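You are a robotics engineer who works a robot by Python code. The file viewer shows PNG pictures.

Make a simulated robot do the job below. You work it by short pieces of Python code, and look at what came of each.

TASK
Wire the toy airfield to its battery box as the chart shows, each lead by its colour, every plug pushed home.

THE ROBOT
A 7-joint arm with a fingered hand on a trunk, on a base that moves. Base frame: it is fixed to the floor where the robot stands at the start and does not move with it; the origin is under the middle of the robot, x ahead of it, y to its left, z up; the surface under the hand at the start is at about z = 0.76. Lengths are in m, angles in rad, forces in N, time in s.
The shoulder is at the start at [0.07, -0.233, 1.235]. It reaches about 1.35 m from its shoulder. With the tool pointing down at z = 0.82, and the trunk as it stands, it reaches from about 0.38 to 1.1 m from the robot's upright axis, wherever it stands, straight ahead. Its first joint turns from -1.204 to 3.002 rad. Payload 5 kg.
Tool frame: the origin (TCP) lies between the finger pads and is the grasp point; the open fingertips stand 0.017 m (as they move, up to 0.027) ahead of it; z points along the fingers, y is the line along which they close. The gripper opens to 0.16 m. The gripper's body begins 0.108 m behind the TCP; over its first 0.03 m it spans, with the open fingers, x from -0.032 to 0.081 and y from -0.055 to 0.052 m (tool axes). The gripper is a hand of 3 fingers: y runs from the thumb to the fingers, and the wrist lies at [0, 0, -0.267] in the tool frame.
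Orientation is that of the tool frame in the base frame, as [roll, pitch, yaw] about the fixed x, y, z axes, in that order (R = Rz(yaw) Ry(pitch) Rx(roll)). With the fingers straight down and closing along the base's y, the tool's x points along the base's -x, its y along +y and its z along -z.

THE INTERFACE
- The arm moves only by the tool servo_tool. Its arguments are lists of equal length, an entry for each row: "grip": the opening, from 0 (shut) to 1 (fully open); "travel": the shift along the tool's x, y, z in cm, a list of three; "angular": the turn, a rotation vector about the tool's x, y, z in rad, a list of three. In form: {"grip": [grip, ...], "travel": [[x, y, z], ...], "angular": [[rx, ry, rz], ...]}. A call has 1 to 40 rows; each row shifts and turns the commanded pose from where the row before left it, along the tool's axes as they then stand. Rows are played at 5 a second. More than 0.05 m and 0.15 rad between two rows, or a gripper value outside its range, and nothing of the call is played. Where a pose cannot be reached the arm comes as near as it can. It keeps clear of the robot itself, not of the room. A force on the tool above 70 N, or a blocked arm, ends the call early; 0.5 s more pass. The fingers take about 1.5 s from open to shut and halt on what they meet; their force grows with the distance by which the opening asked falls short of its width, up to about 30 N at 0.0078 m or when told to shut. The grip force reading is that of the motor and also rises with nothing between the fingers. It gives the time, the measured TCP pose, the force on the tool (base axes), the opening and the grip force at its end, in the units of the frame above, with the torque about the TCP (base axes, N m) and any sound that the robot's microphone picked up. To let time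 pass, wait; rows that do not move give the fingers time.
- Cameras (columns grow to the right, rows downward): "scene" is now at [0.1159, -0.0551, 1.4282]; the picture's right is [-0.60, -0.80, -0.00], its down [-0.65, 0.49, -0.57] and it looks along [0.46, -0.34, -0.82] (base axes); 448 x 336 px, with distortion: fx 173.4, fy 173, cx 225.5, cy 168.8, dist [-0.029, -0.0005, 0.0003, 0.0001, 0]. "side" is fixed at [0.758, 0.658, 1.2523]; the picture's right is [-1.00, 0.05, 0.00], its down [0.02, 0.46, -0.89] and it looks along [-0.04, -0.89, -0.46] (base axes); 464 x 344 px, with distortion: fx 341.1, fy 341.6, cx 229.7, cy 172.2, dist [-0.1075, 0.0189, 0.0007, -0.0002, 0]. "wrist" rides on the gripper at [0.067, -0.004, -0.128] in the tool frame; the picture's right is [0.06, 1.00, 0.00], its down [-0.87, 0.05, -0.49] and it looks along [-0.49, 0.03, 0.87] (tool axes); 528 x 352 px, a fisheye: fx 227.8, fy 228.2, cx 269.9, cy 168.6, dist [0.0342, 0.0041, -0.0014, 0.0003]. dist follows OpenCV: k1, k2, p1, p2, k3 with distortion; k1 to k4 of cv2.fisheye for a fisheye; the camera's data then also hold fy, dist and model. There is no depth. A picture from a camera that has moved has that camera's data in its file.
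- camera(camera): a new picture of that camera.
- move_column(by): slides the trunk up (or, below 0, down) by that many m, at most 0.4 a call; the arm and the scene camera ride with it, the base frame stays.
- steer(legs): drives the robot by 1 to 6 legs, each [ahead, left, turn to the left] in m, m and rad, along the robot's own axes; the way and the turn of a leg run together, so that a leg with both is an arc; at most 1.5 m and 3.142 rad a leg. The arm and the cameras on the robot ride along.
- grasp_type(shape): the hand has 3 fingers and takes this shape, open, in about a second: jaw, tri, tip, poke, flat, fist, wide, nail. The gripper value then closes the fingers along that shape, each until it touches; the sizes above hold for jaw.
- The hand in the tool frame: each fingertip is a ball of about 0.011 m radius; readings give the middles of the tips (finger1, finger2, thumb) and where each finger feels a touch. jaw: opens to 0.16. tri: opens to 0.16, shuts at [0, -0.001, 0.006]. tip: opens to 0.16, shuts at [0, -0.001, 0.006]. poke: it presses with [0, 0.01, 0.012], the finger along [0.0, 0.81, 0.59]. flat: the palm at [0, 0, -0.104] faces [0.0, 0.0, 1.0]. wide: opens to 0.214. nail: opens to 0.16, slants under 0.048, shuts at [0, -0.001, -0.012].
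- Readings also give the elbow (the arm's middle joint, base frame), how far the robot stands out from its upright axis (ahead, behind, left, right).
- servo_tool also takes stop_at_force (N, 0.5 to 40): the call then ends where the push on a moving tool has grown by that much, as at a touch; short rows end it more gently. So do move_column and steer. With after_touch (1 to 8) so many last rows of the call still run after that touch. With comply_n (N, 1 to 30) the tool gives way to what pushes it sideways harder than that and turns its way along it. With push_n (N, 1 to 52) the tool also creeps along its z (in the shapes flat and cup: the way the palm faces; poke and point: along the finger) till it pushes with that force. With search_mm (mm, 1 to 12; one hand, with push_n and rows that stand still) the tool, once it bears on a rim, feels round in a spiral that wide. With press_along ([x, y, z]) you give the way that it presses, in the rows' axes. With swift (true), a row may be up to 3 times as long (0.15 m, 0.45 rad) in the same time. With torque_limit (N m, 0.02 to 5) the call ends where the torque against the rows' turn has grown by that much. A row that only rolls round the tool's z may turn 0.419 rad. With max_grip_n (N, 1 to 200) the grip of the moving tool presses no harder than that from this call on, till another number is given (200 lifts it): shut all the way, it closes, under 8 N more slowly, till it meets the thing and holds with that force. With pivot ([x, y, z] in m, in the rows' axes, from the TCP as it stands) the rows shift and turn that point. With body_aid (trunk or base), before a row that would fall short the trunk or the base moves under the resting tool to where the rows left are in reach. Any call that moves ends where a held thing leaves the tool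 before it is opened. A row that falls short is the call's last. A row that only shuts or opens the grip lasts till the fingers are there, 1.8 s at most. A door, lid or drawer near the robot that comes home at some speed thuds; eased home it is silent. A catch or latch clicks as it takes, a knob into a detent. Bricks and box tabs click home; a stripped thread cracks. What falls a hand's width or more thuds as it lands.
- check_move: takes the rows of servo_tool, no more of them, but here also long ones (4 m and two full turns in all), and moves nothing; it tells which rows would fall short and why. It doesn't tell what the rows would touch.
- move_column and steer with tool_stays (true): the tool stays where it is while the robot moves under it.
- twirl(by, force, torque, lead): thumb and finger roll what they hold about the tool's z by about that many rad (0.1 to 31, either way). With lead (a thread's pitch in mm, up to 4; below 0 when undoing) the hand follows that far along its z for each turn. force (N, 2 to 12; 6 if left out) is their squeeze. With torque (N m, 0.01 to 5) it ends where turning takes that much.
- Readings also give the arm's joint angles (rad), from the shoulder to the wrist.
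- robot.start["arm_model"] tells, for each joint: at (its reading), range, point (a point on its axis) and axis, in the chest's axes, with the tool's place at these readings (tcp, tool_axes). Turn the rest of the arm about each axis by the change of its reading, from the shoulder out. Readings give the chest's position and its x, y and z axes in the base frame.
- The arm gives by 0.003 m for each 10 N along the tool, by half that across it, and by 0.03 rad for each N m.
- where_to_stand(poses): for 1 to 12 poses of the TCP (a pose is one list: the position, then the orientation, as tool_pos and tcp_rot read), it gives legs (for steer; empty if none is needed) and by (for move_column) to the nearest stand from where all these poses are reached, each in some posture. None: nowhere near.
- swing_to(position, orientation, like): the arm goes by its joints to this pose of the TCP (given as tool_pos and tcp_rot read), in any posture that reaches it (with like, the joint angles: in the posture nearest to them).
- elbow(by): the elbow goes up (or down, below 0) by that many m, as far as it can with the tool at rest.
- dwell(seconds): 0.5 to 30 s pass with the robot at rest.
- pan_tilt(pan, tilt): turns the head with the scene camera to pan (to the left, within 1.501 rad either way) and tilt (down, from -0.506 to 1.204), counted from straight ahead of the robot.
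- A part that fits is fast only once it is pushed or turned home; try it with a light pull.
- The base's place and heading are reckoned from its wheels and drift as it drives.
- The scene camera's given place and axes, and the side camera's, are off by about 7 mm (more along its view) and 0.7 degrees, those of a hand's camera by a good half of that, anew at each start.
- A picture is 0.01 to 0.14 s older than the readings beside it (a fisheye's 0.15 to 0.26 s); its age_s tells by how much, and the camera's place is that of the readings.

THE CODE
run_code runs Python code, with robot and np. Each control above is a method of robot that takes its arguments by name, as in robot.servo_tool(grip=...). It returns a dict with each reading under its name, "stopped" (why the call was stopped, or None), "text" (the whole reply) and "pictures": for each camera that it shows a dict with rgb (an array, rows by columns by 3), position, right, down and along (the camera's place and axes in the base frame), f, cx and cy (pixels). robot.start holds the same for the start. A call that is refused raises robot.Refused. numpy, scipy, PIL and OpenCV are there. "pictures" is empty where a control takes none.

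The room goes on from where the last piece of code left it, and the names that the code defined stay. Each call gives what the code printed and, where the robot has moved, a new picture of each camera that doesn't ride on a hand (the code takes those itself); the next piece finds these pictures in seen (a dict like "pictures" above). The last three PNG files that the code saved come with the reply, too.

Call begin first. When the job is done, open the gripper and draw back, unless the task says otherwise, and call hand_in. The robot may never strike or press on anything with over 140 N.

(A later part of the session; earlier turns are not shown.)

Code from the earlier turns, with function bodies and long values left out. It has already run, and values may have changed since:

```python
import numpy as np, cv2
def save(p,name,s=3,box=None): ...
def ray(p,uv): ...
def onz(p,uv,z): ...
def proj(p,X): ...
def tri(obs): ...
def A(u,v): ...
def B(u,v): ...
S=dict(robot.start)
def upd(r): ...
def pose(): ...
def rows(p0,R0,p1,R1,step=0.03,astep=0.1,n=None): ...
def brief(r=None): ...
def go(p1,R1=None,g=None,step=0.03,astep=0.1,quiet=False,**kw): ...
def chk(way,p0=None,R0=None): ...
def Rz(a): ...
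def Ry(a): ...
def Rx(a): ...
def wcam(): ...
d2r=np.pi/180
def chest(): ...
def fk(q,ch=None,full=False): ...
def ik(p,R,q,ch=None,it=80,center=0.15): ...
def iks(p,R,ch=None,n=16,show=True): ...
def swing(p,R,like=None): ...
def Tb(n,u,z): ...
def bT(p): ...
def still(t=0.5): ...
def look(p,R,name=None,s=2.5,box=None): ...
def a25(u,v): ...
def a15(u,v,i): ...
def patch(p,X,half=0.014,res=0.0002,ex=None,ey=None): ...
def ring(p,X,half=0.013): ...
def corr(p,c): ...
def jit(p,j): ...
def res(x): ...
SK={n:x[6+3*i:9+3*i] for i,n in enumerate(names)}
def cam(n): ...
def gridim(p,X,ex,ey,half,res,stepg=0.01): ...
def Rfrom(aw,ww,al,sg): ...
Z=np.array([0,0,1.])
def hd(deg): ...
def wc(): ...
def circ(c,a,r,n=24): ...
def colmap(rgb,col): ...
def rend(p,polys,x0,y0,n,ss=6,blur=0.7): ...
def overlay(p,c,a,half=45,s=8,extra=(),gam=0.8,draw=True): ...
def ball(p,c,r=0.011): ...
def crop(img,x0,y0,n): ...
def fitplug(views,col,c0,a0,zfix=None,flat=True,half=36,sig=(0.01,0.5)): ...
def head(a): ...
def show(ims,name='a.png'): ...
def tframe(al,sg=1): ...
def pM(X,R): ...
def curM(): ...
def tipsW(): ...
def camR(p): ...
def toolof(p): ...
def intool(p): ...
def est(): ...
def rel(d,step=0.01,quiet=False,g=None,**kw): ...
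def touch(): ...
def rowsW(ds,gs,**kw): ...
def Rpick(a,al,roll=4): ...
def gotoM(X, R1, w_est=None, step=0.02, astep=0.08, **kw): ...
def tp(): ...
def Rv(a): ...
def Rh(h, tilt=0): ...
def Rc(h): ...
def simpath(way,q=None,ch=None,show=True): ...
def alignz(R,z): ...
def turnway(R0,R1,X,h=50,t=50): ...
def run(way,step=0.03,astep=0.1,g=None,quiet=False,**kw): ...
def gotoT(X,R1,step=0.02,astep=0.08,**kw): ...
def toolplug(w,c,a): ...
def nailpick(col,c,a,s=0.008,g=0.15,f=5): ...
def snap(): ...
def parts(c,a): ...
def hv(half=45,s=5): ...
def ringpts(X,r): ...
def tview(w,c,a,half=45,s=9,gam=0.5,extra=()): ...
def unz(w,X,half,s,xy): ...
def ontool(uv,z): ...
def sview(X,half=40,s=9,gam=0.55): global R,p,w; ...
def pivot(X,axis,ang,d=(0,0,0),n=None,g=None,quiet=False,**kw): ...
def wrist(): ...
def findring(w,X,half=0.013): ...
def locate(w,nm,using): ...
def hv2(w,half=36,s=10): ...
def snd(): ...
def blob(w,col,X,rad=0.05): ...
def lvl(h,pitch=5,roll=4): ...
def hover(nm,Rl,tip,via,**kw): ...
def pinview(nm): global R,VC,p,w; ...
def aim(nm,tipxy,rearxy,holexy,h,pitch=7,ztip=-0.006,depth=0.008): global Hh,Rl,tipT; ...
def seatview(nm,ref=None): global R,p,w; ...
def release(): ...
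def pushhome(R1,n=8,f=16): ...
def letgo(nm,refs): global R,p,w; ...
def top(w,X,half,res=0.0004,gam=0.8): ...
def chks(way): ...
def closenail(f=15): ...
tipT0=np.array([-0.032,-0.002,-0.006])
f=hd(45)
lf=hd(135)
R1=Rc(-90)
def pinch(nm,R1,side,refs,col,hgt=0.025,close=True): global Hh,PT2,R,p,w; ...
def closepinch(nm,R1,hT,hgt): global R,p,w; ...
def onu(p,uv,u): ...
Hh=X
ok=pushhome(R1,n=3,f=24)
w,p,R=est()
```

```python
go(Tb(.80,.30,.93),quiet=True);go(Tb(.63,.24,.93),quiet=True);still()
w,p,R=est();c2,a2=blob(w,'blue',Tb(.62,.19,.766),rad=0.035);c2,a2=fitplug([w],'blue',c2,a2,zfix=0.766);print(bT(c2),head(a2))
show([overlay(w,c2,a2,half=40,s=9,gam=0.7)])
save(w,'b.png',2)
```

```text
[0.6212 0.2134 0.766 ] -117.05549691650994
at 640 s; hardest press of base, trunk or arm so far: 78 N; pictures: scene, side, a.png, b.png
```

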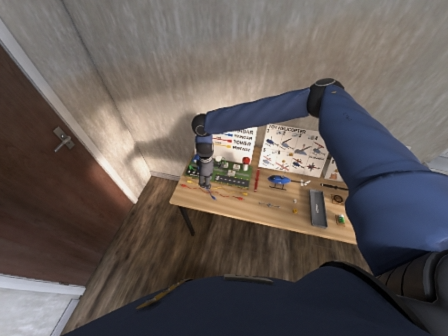

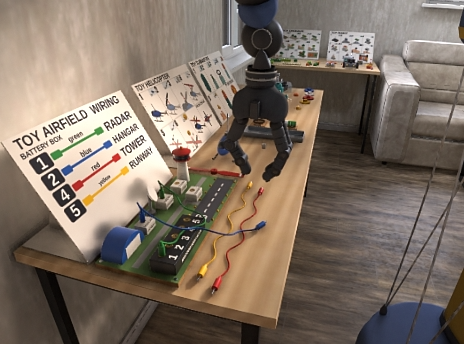

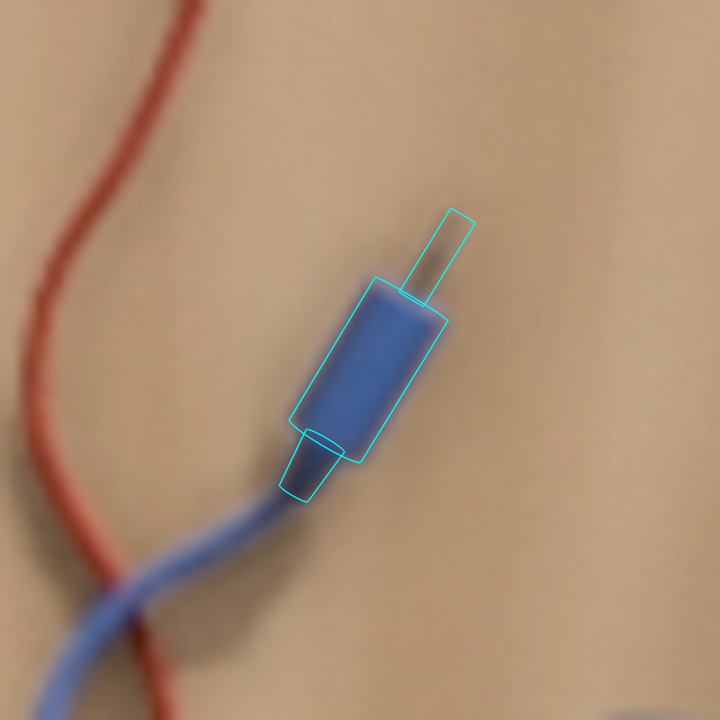

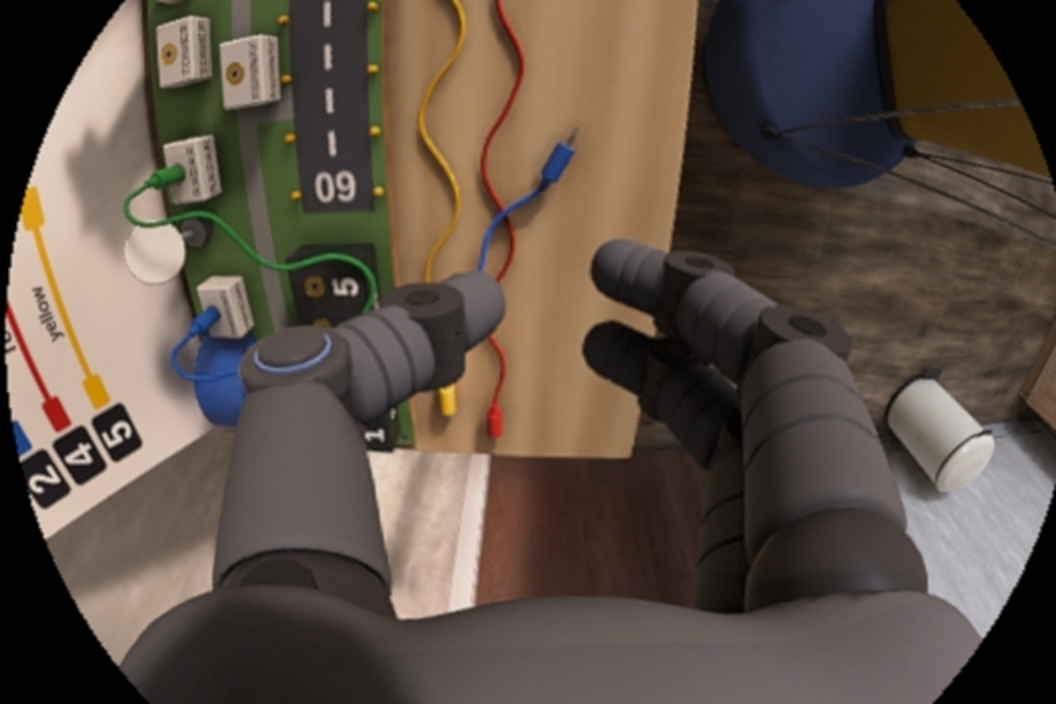

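```python
go(Tb(.58,.28,.95),quiet=True)
swing(Tb(.58,.28,.92),Rh(25,60),like=[0.33,0.32,-1.1,1.97,0.62,-1.56,2.0])
upd(robot.grasp_type(shape='nail'))
rowsW([[0,0,0]]*6,[0.16]*6,max_grip_n=15)
R1=Rv(a2);Rl=lvl(45)
X=c2-a2*0.008;X[2]=0.80
way=[(X+0.05*Z,R1),(X,R1),(X-0.041*Z,R1),(X+0.02*Z,R1),(Tb(.70,.34,.87),Rl),(SK['s2']+0.03*Z-Rl@tipT0,Rl),(SK['s2']-0.008*Z-Rl@tipT0,Rl)]
print(chks(way))
```

```text
t 647.1 pos [0.6396 0.0647 0.9191] rot [-3.134 -0.52   0.085] F [-0.2, 0.0, -0.8] T [-0.03, -0.01, -0.03] op 0.0271 gf 0.0 stop None
[0.401, 0.332, -1.147, 2.018, 0.663, -1.641, 2.007] [0.295, -0.3818, 1.0197]
t 651.8 pos [0.6399 0.0645 0.9192] rot [-3.139 -0.521  0.086] F [-0.6, -0.3, -0.1] T [0.01, 0.02, 0.03] op 0.025 gf 0.1 stop None
(13, 'every row is in reach')
at 652 s; hardest press of base, trunk or arm so far: 78 N; pictures: scene, side
```

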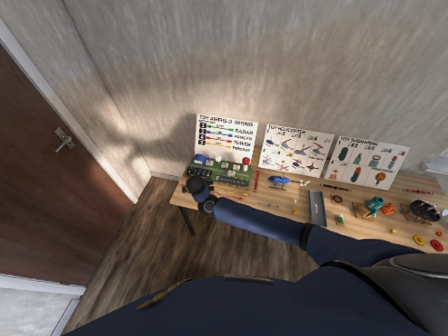

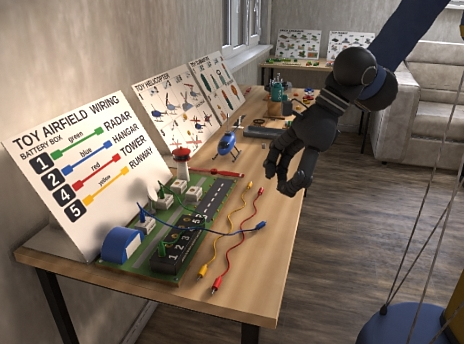

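```python
run([(X+0.05*Z,R1),(X,R1)],step=0.025);still()
w,p,R=est();c2,a2=blob(w,'blue',c2,rad=0.03);c2,a2=fitplug([w],'blue',c2,a2,zfix=0.766);print(bT(c2),head(a2))
c2,a2,i1=nailpick('blue',c2,a2,s=0.0075)
show([i1]);save(cam('side'),'b.png',5,(110,150,350,330))
```

```text
t 654.7 pos [ 0.6629 -0.0087  0.8029] rot [-3.141  0.001  0.745] F [0.1, 0.0, -0.5] T [0.04, -0.01, 0.02] op 0.025 gf 0.1 stop None
[0.183, 0.014, -0.497, 1.689, 0.339, -1.861, 0.988] [ 0.27 -0.14  0.97]
[0.6211 0.212  0.766 ] -116.61824678321283
plug [0.622  0.2122 0.766 ] -116.55348077286575 (array([-0.0086, -0.0015,  0.0092]), array([-1.    , -0.0007, -0.0031]))
plug [0.6219 0.214  0.766 ] -116.67655748775746 (array([-0.0072, -0.0005, -0.003 ]), array([-1.    , -0.0025,  0.0034]))
t 659.8 pos [ 0.6618 -0.0082  0.7581] rot [-3.138  0.003  0.759] F [0.1, 0.1, 0.3] T [-0.03, 0.0, -0.02] op 0.024 gf 0.1 stop None
[[0.0144, 0.0221, -0.0124], [-0.0148, 0.0216, -0.0118], [0.0003, -0.0236, -0.0129]] [[0.0167, 0.0214, -0.0014], None, None]
at 660 s; hardest press of base, trunk or arm so far: 78 N; pictures: scene, side, a.png, b.png
```

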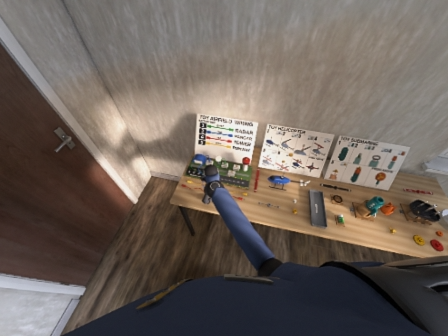

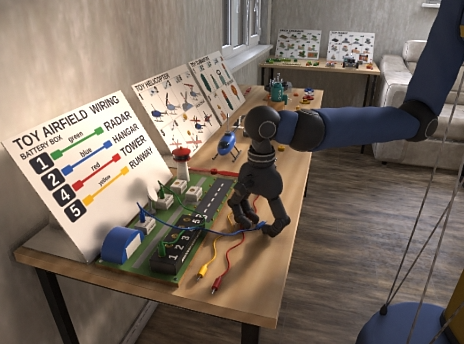

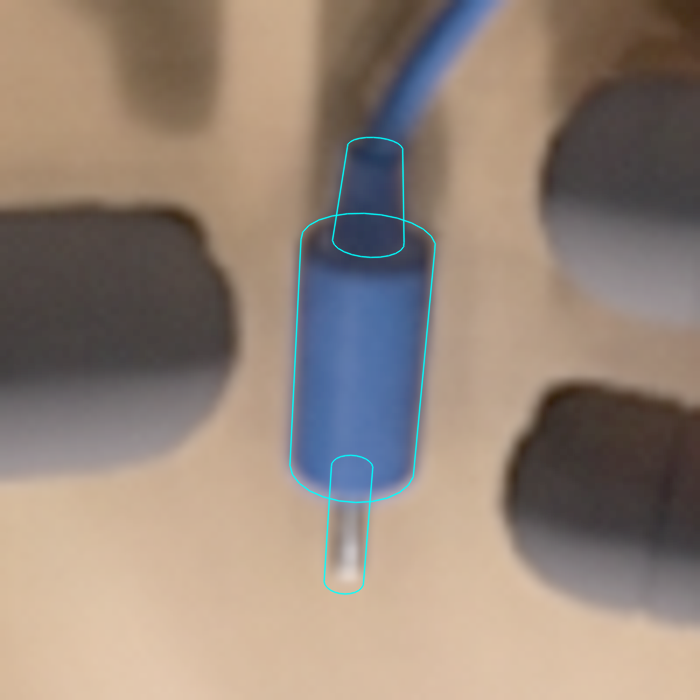

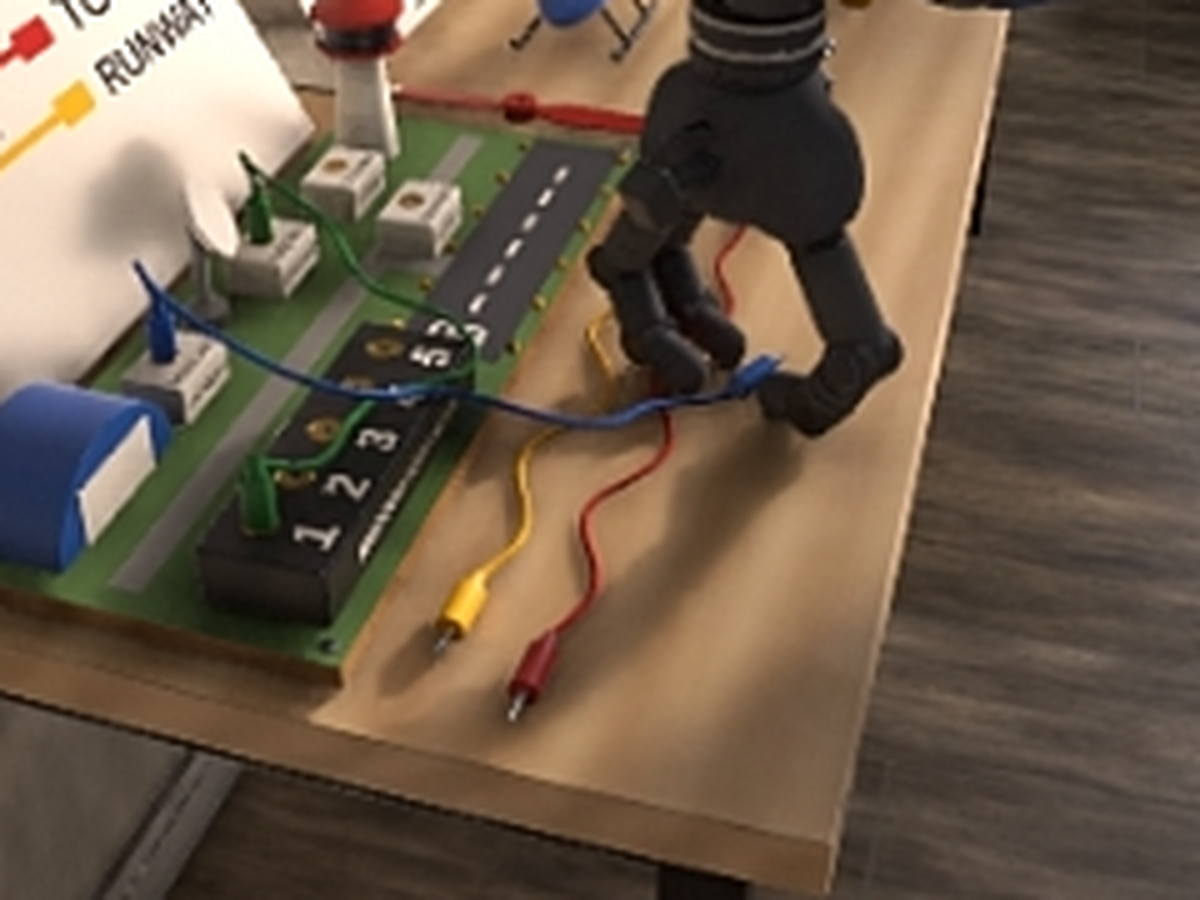

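```python
ims=closenail(15);show(ims)
```

```text
t 661.6 pos [ 0.6617 -0.0086  0.7578] rot [-3.14   0.001  0.759] F [-0.7, 0.4, 2.4] T [-0.02, -0.04, 0.01] op 0.0246 gf 0.0 stop None
[[0.0149, 0.0227, -0.0116], [-0.015, 0.0233, -0.0117], [0.0003, -0.0236, -0.0129]] [[0.0155, 0.0188, -0.0021], [-0.0135, 0.0199, -0.001], [0.0001, -0.024, -0.0014]]
t 663.4 pos [ 0.6629 -0.0086  0.7571] rot [-3.14   0.003  0.759] F [1.8, -0.3, 2.4] T [-0.03, -0.02, -0.04] op 0.0061 gf 14.9 stop None
[[0.0153, 0.0115, -0.0132], [-0.0147, 0.0125, -0.0124], [-0.0002, -0.015, -0.0147]] [[0.0132, 0.0045, -0.011], [-0.0138, 0.0066, -0.0076], [-0.0003, -0.0064, -0.011]]
t 664.5 pos [ 0.6611 -0.0097  0.7687] rot [-3.138  0.003  0.759] F [0.2, -0.5, 1.3] T [0.0, -0.02, 0.02] op 0.0052 gf 15.2 stop None
[[0.0145, 0.0118, -0.0118], [-0.0147, 0.0125, -0.0124], [0.0006, -0.0142, -0.0143]] [[0.0127, 0.0037, -0.0101], [-0.0144, 0.0037, -0.0098], [-0.0008, -0.0058, -0.0105]]
at 665 s; hardest press of base, trunk or arm so far: 78 N; pictures: scene, side, a.png
```

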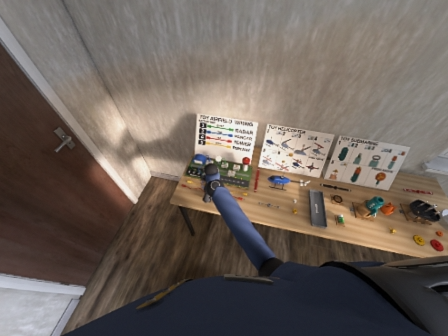

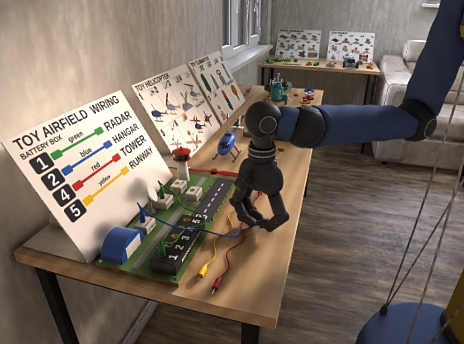

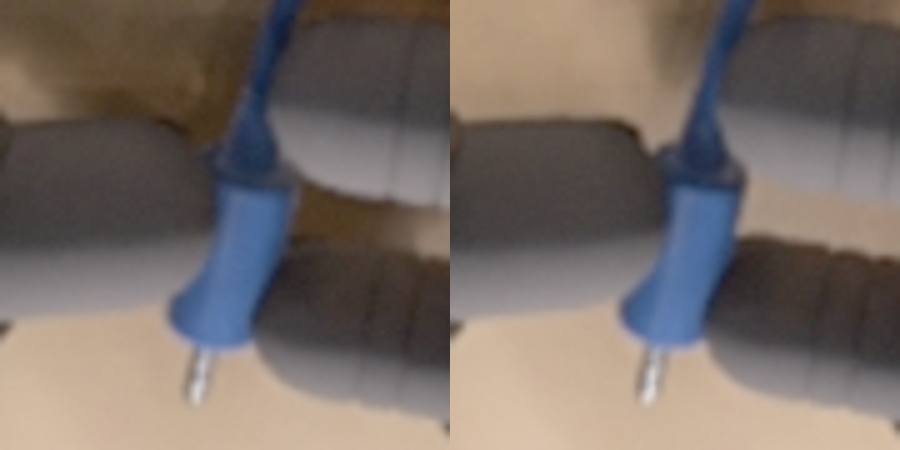

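```python
Rl=lvl(45,5,6)
via=[(pose()[0]+0.05*Z,pose()[1]),(Tb(.69,.34,.875),Rl)]
w=hover('s2',Rl,tipT0,via)
save(cam('side'),'c.png',7,(110,170,290,300))
```

```text
t 669.9 pos [0.8727 0.1047 0.8461] rot [ 2.224 -1.44   1.365] F [0.5, -0.3, -0.4] T [0.01, -0.03, 0.02] op 0.0042 gf 15.4 stop None
[0.059, -0.122, -0.232, 1.377, -0.19, 0.007, 1.34] [ 0.18 -0.1   0.96]
[[0.0146, 0.0109, -0.013], [-0.0147, 0.0125, -0.0124], [0.0006, -0.0142, -0.0143]] [[0.0123, 0.0043, -0.0045], [-0.0149, 0.0043, -0.0091], [-0.0017, -0.0048, -0.0096]]
wrist [0.597  0.2078 0.8679]
at 671 s; hardest press of base, trunk or arm so far: 78 N; pictures: scene, side, a.png, c.png
```

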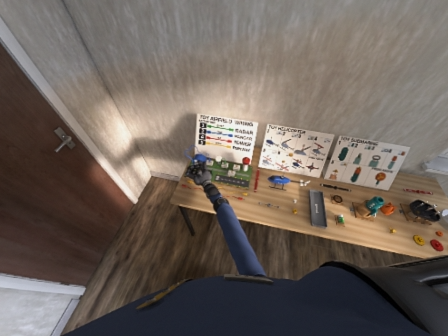

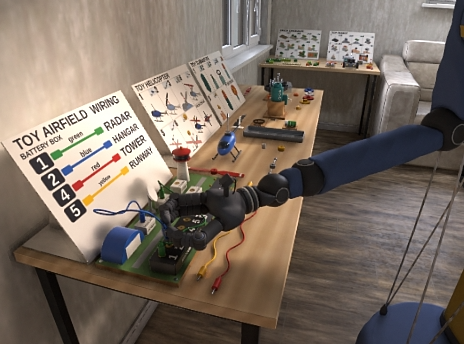

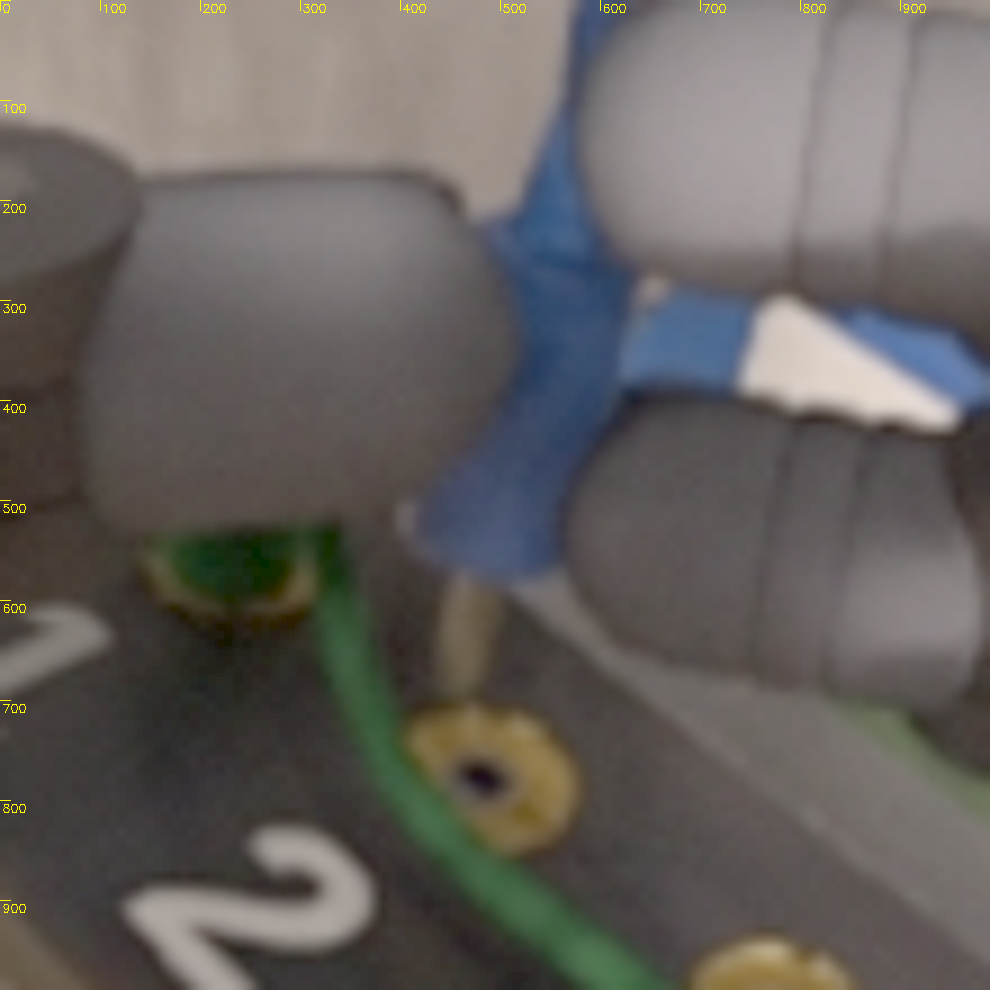

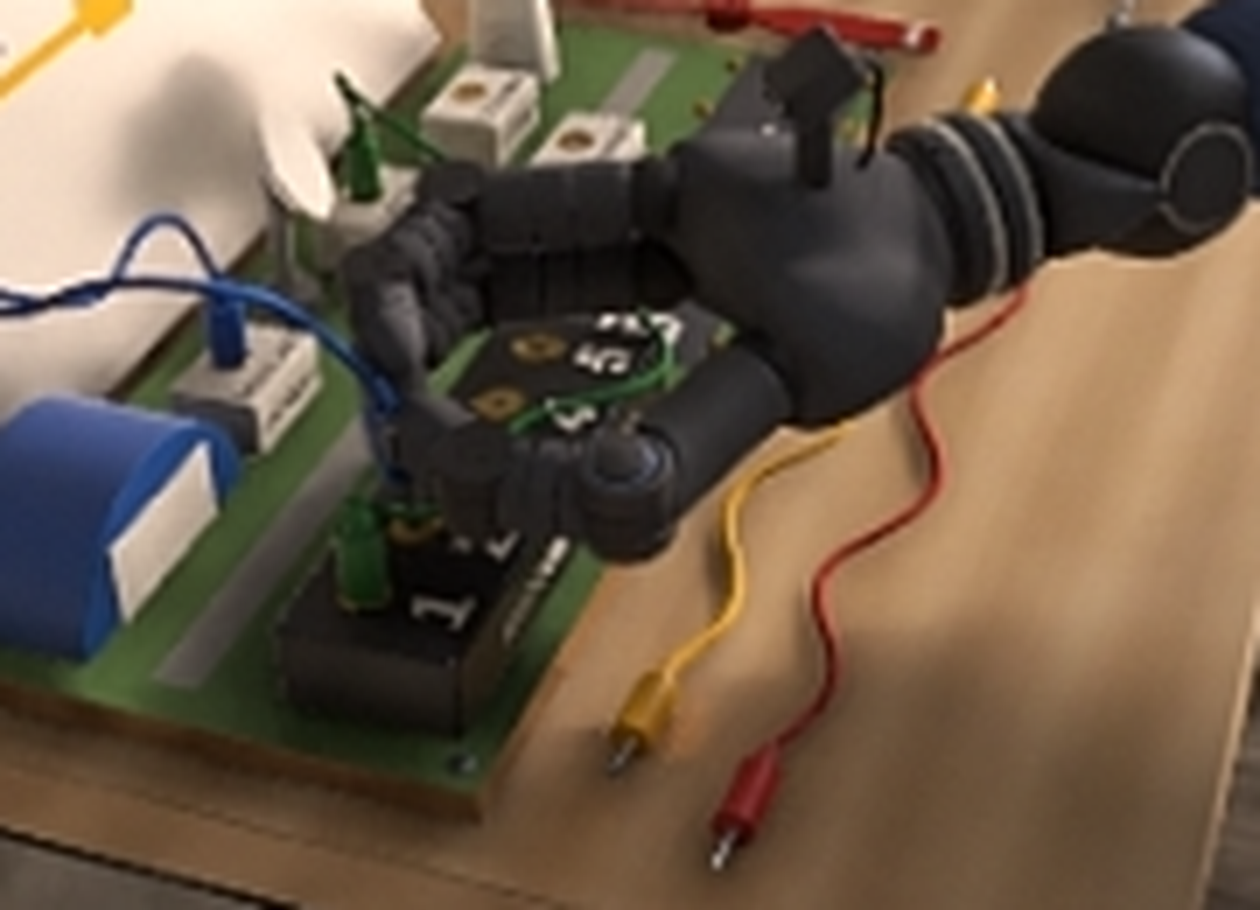

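```python
aim('s2',(460,686),(542,278),(482,777),45)
```

```text
tip [-0.0356 -0.0032 -0.006 ] roll 6.676974045522918 hole off [-0.3911 -1.4508  0.    ]
t 673.7 pos [0.8716 0.1004 0.8346] rot [ 2.382 -1.4    1.209] F [0.4, -0.2, 1.5] T [-0.07, 0.0, 0.01] op 0.0037 gf 14.9 stop stopped in row 10: the force on the tool changed by as much as was asked; the commanded pose now lies on the row's line, as far along as the tool got
[[0.0152, 0.0108, -0.0118], [-0.0147, 0.0125, -0.0124], [0.0006, -0.0142, -0.0143]] [[0.0123, 0.0045, -0.0038], [-0.0148, 0.003, -0.0094], [-0.0032, -0.0056, -0.0091]]
wrist [0.5984 0.204  0.8675]
tip-hole mm [ 0.5577  0.7592 -2.3091]
at 674 s; hardest press of base, trunk or arm so far: 78 N; pictures: scene, side, a.png
```

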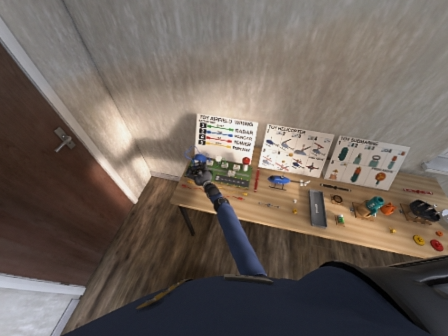

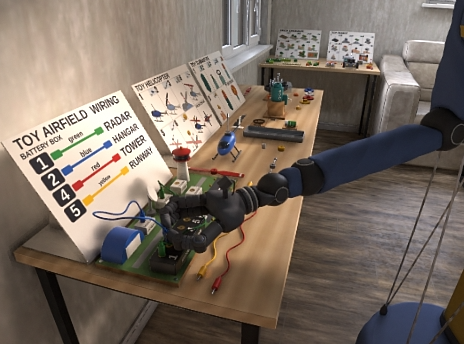

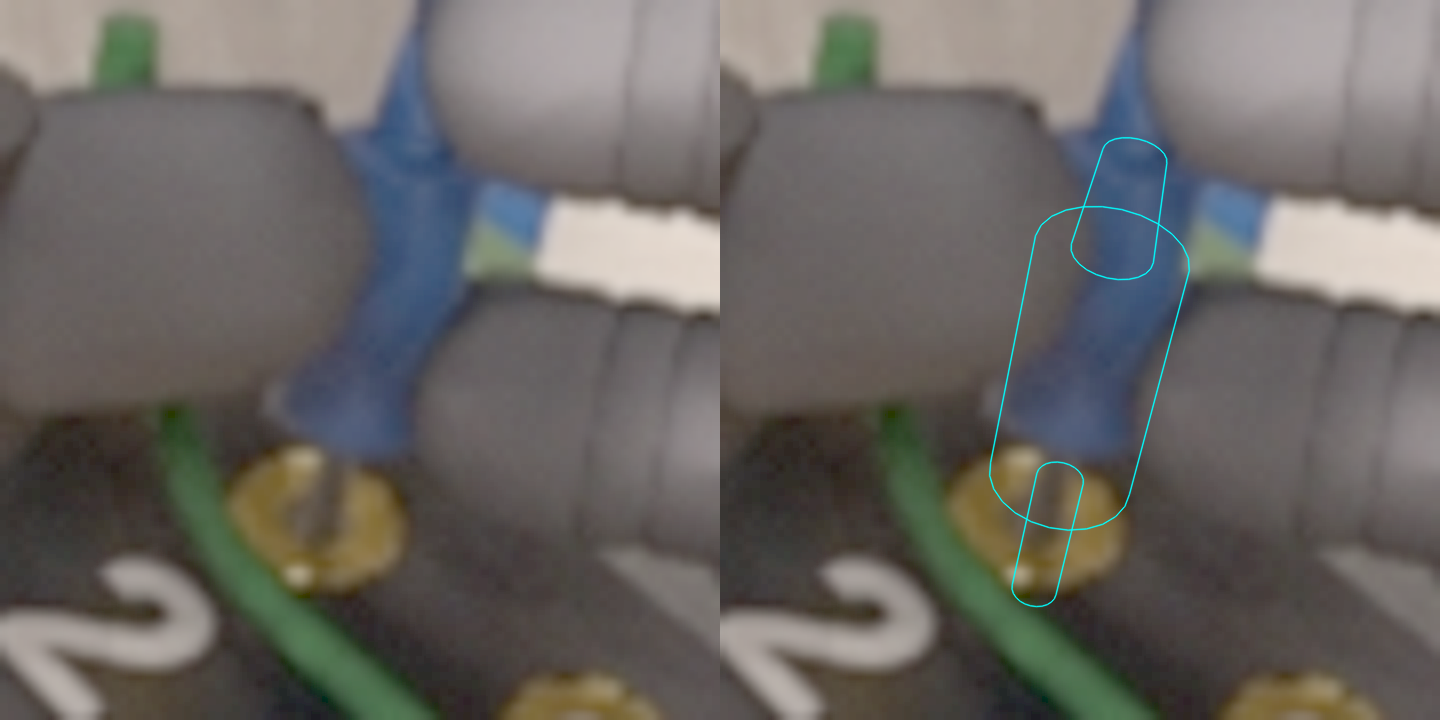

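```python
pivot(Hh-0.001*Z,lf,-2*d2r,d=0.0008*f,n=2)
rowsW([-0.0012*Z]*4,[0]*4,stop_at_force=4);tp();print(bT(wrist()))
seatview('s2')
```

```text
t 674.4 pos [0.87   0.1007 0.8347] rot [ 2.22  -1.421  1.367] F [-0.5, -1.4, 1.3] T [-0.02, 0.01, 0.05] op 0.0032 gf 14.6 stop None
t 675.6 pos [0.87   0.101  0.8346] rot [ 2.223 -1.418  1.365] F [-1.5, 0.0, 1.8] T [-0.04, 0.02, 0.01] op 0.0031 gf 15.0 stop stopped in row 3: the force on the tool changed by as much as was asked; the commanded pose now lies on the row's line, as far along as the tool got
[[0.0152, 0.0108, -0.0118], [-0.0147, 0.0125, -0.0124], [0.0001, -0.0128, -0.0141]] [[0.0121, 0.0041, -0.0042], [-0.0138, 0.0054, -0.0102], [-0.0027, -0.0056, -0.0079]]
[0.5958 0.2036 0.8593]
tip-hole mm [ 0.155  -0.5969 -2.1186]
at 676 s; hardest press of base, trunk or arm so far: 78 N; pictures: scene, side, a.png
```

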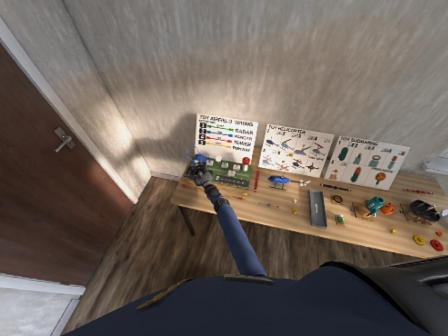

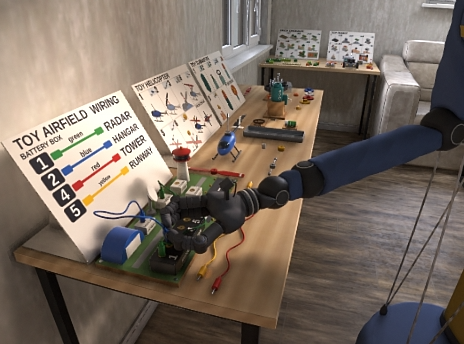

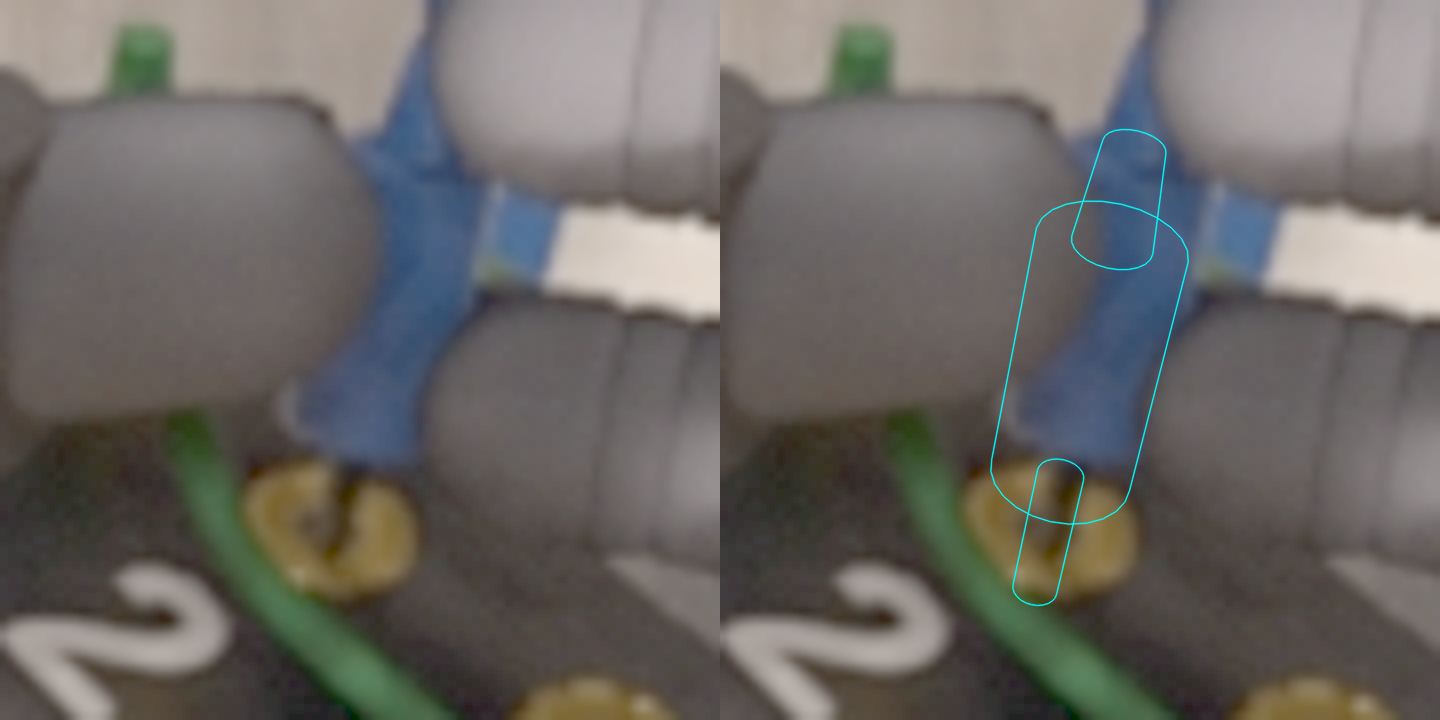

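```python
rowsW([0.0015*Z]*2+[0.0021*f+0.0002*lf]+[[0,0,0]],[0]*4)
w,p,R=est();i0=overlay(w,Hh+0.019*Z,-Z,half=45,s=8,gam=0.45,draw=False)
z0=pose()[0][2]
rowsW([-0.0012*Z]*7,[0]*7,stop_at_force=4);tp();print(bT(wrist()),(z0-pose()[0][2])*1000)
w,p,R=est();show([i0,overlay(w,Hh+0.019*Z,-Z,half=45,s=8,gam=0.45,draw=False)])
```

```text
t 676.4 pos [0.8721 0.1004 0.8374] rot [ 2.219 -1.42   1.368] F [0.3, 0.5, -0.5] T [0.02, -0.02, -0.01] op 0.0031 gf 14.9 stop None
t 678.2 pos [0.8715 0.1012 0.8333] rot [ 2.218 -1.421  1.366] F [0.7, 0.1, 0.8] T [0.02, -0.02, 0.0] op 0.0028 gf 15.4 stop stopped in row 6: the force on the tool changed by as much as was asked; the commanded pose now lies on the row's line, as far along as the tool got
[[0.0152, 0.0108, -0.0118], [-0.0147, 0.0125, -0.0124], [0.0004, -0.0141, -0.0141]] [[0.0121, 0.0044, -0.0034], [-0.0132, 0.0055, -0.0076], [-0.0035, -0.0049, -0.0071]]
[0.5964 0.205  0.8573] 4.0999999999999925
at 678 s; hardest press of base, trunk or arm so far: 78 N; pictures: scene, side, a.png
```

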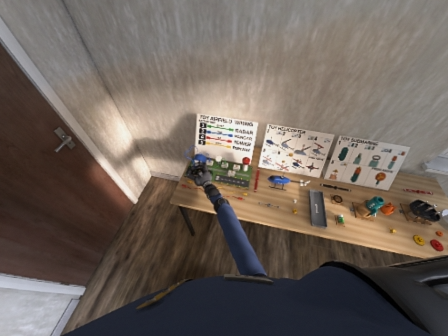

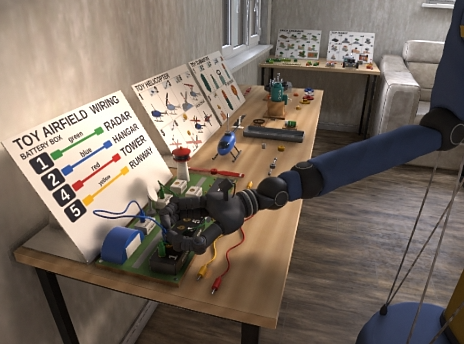

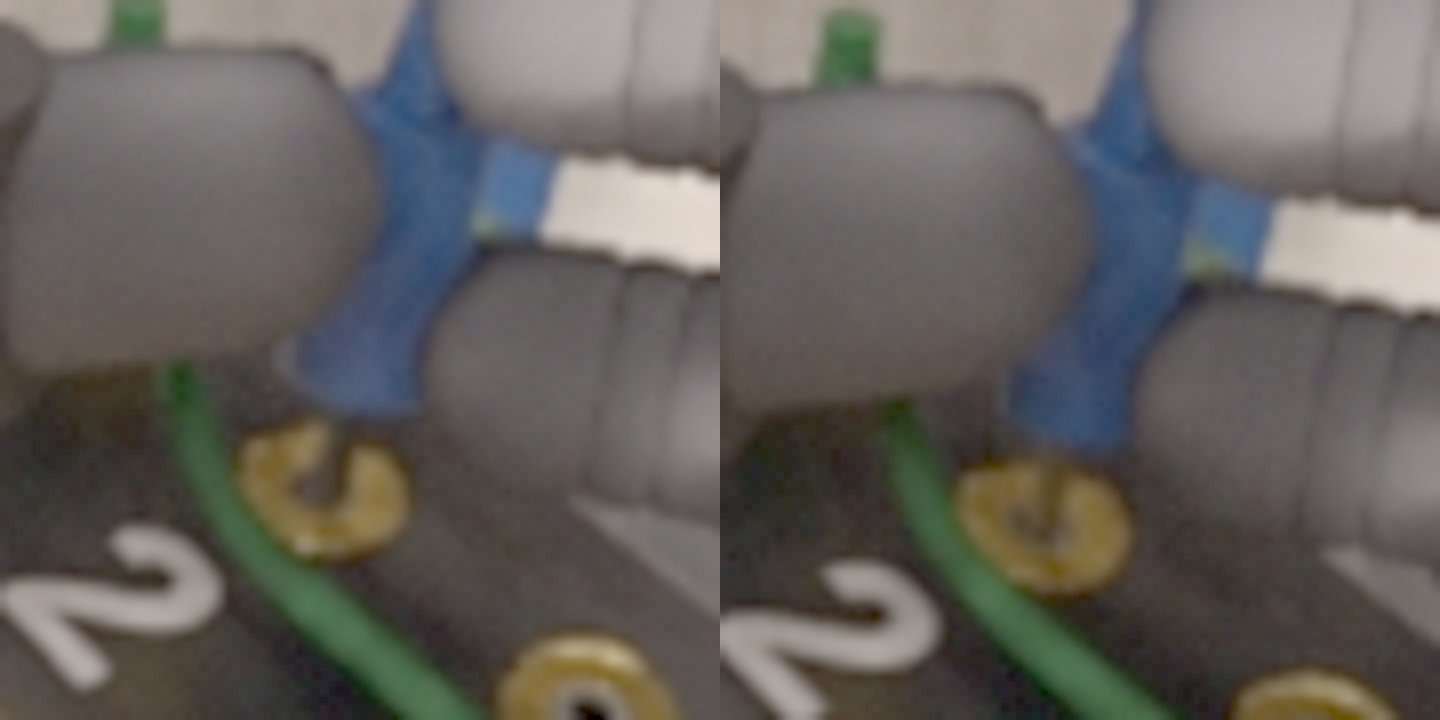

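```python
z0=pose()[0][2]
rowsW([-0.001*Z-0.0004*f]*5,[0]*5,stop_at_force=6);tp();print(bT(wrist()),(z0-pose()[0][2])*1000)
seatview('s2')
```

```text
t 680.0 pos [0.8711 0.1014 0.831 ] rot [ 2.22  -1.42   1.366] F [0.8, -0.1, 2.0] T [-0.03, 0.0, -0.03] op 0.0028 gf 14.9 stop stopped in row 5: the force on the tool changed by as much as was asked; the commanded pose now lies on the row's line, as far along as the tool got
[[0.0152, 0.0108, -0.0118], [-0.0147, 0.0125, -0.0124], [0.0004, -0.0141, -0.0141]] [[0.0122, 0.0037, -0.0041], [-0.0129, 0.005, -0.007], [-0.0041, -0.0058, -0.0052]]
[0.5964 0.2047 0.8552] 2.3000000000000798
tip-hole mm [ 1.3011  0.976  -4.9875]
at 680 s; hardest press of base, trunk or arm so far: 78 N; pictures: scene, side, a.png
```

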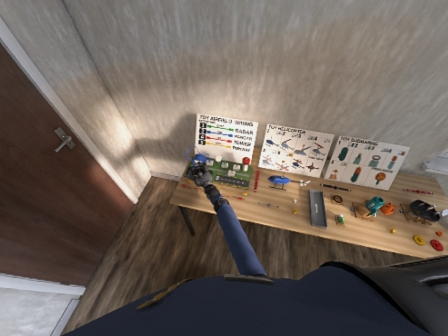

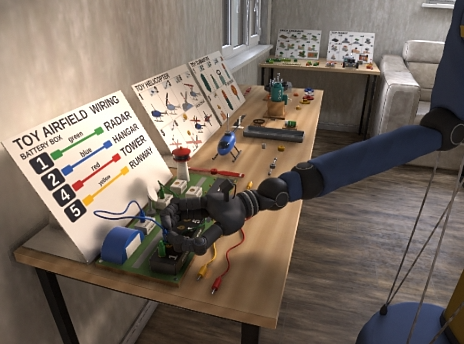

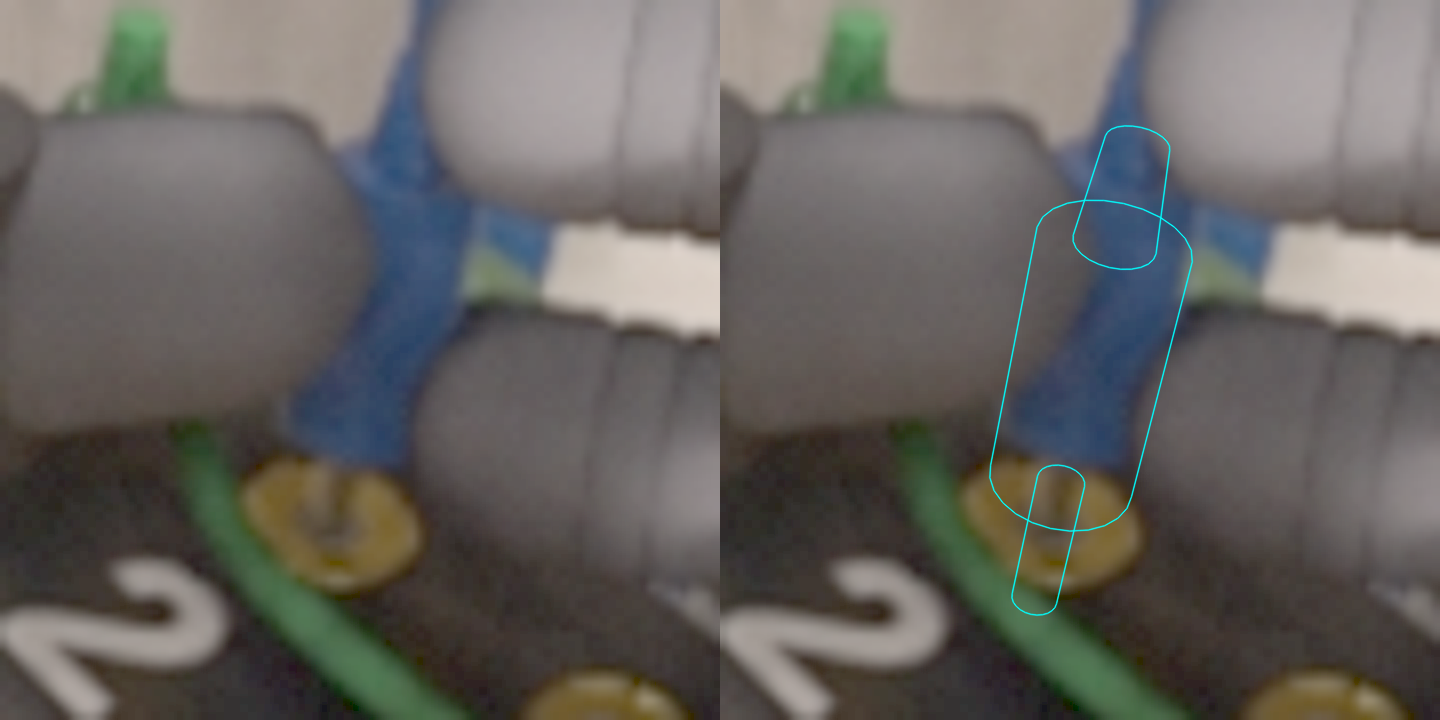

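```python
z0=pose()[0][2]
rowsW([-0.001*Z-0.0003*f]*4+[[0,0,0]]*2,[0]*6);tp();print(bT(wrist()),(z0-pose()[0][2])*1000,bT(np.array(S['mean force'])))
seatview('s2')
```

```text
t 681.2 pos [0.8708 0.1015 0.83  ] rot [ 2.204 -1.422  1.383] F [1.5, 1.0, 7.2] T [0.06, 0.05, 0.0] op 0.0028 gf 15.2 stop None
[[0.0152, 0.0108, -0.0118], [-0.0147, 0.0125, -0.0124], [0.0001, -0.0137, -0.0124]] [[0.0118, 0.0039, -0.0039], [-0.0131, 0.0051, -0.006], [-0.0043, -0.0061, -0.0065]]
[0.5962 0.2044 0.8534] 1.0000000000000009 [-0.0663  1.6147  9.19  ]
tip-hole mm [ 1.2024 -0.0165 -6.94  ]
at 681 s; hardest press of base, trunk or arm so far: 78 N; pictures: scene, side, a.png
```

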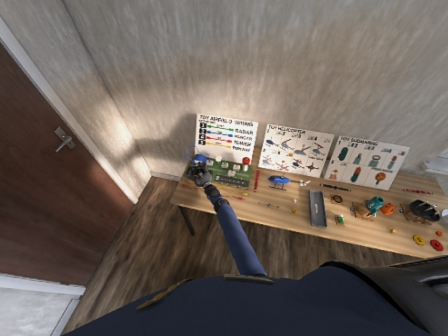

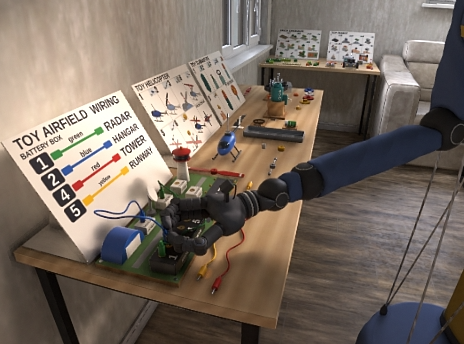

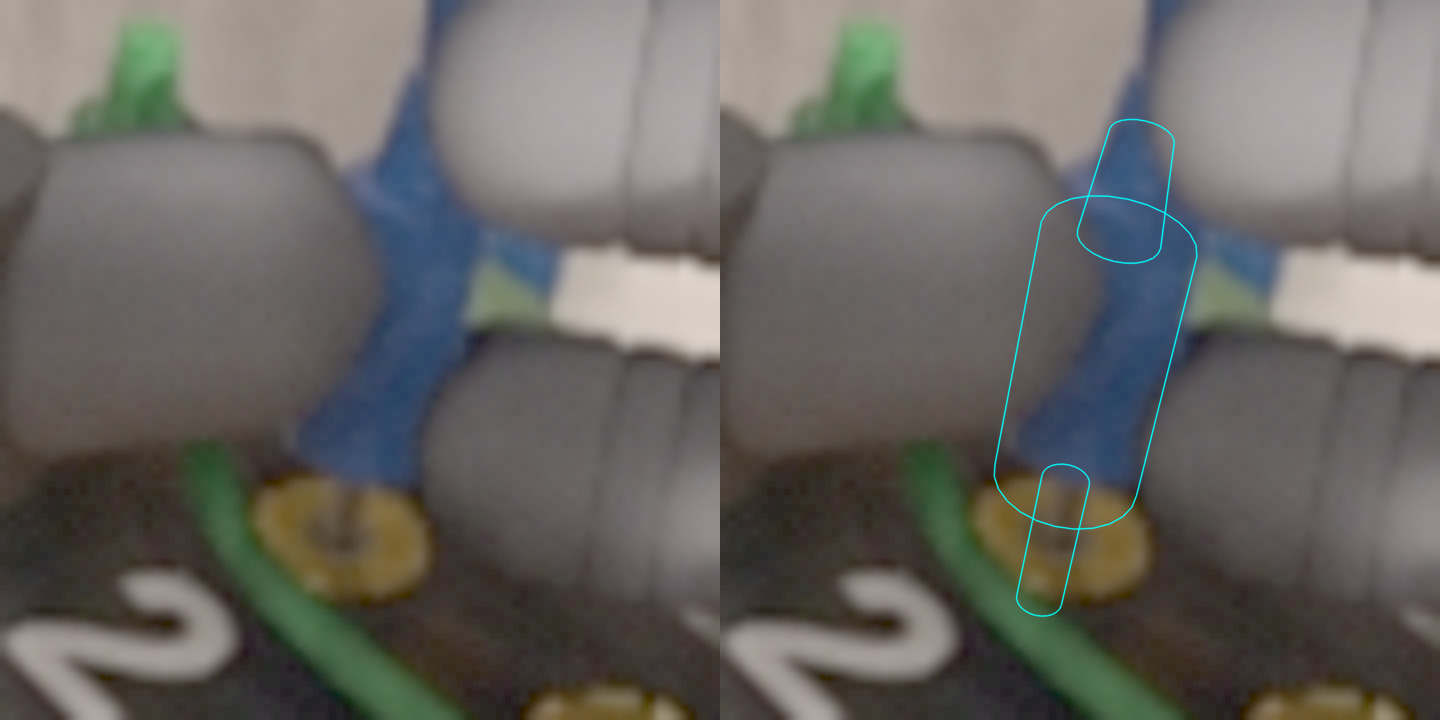

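```python
for k in range(2):
    rowsW([-0.0007*f]+[[0,0,0]]*2,[0]*3);F=np.array(S['mean force']);print(F@f,F@lf,F[2])
tp();print(bT(wrist()))
seatview('s2')
```

```text
t 681.9 pos [0.8707 0.1015 0.83  ] rot [ 2.206 -1.423  1.38 ] F [0.9, 0.8, 8.0] T [0.03, 0.0, -0.01] op 0.0028 gf 15.0 stop None
1.4664603255822013 1.1808870028471576 8.36
t 682.6 pos [0.8692 0.1    0.8273] rot [ 2.216 -1.422  1.373] F [0.4, 1.9, 3.5] T [0.09, 0.0, -0.03] op 0.003 gf 15.1 stop None
2.288708755411882 1.0512431844730277 4.92
[[0.0152, 0.0108, -0.0118], [-0.0147, 0.0125, -0.0124], [0.0001, -0.0137, -0.0124]] [[0.0108, 0.0038, -0.004], [-0.0117, 0.0038, -0.0051], [-0.0042, -0.0062, -0.005]]
[0.5956 0.2021 0.8511]
tip-hole mm [-0.7256 -0.3717 -9.5677]
at 683 s; hardest press of base, trunk or arm so far: 78 N; pictures: scene, side, a.png
```

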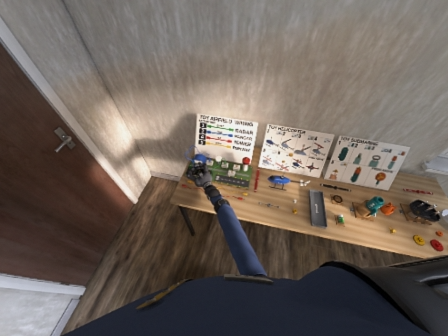

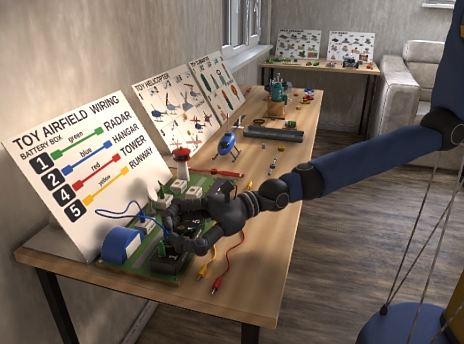

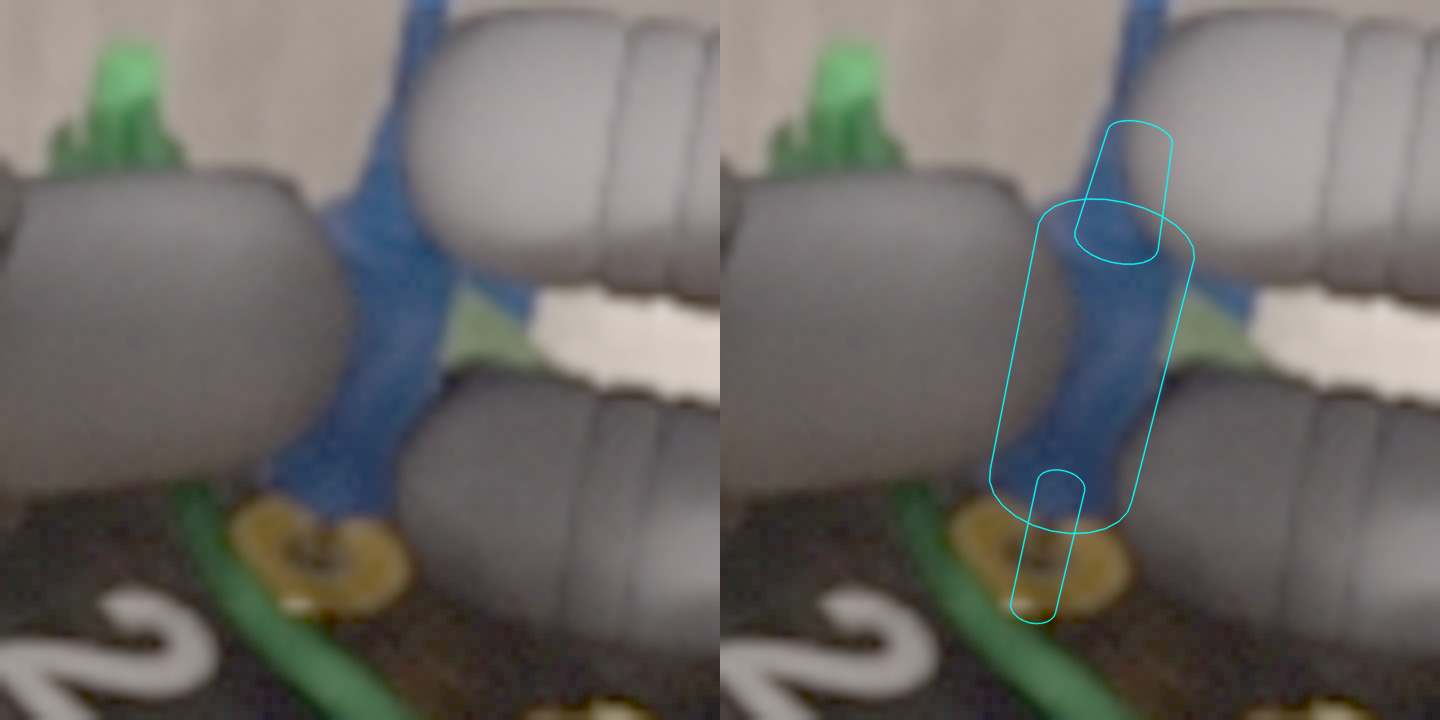

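```python
release();seatview('s2')
save(cam('side'),'c.png',7,(80,170,260,300));save(cam('wrist'),'b.png',2)
```

```text
t 686.0 pos [0.8675 0.0996 0.8294] rot [ 2.222 -1.422  1.366] F [-0.3, -0.1, -0.1] T [-0.04, -0.03, -0.02] op 0.026 gf 0.1 stop None
[[0.0154, 0.0241, -0.0112], [-0.0153, 0.0248, -0.0111], [0.0, -0.026, -0.0139]] no touch
tip-hole mm [-1.9055 -1.2308 -7.7225]
at 686 s; hardest press of base, trunk or arm so far: 78 N; pictures: scene, side, a.png, c.png, b.png
```

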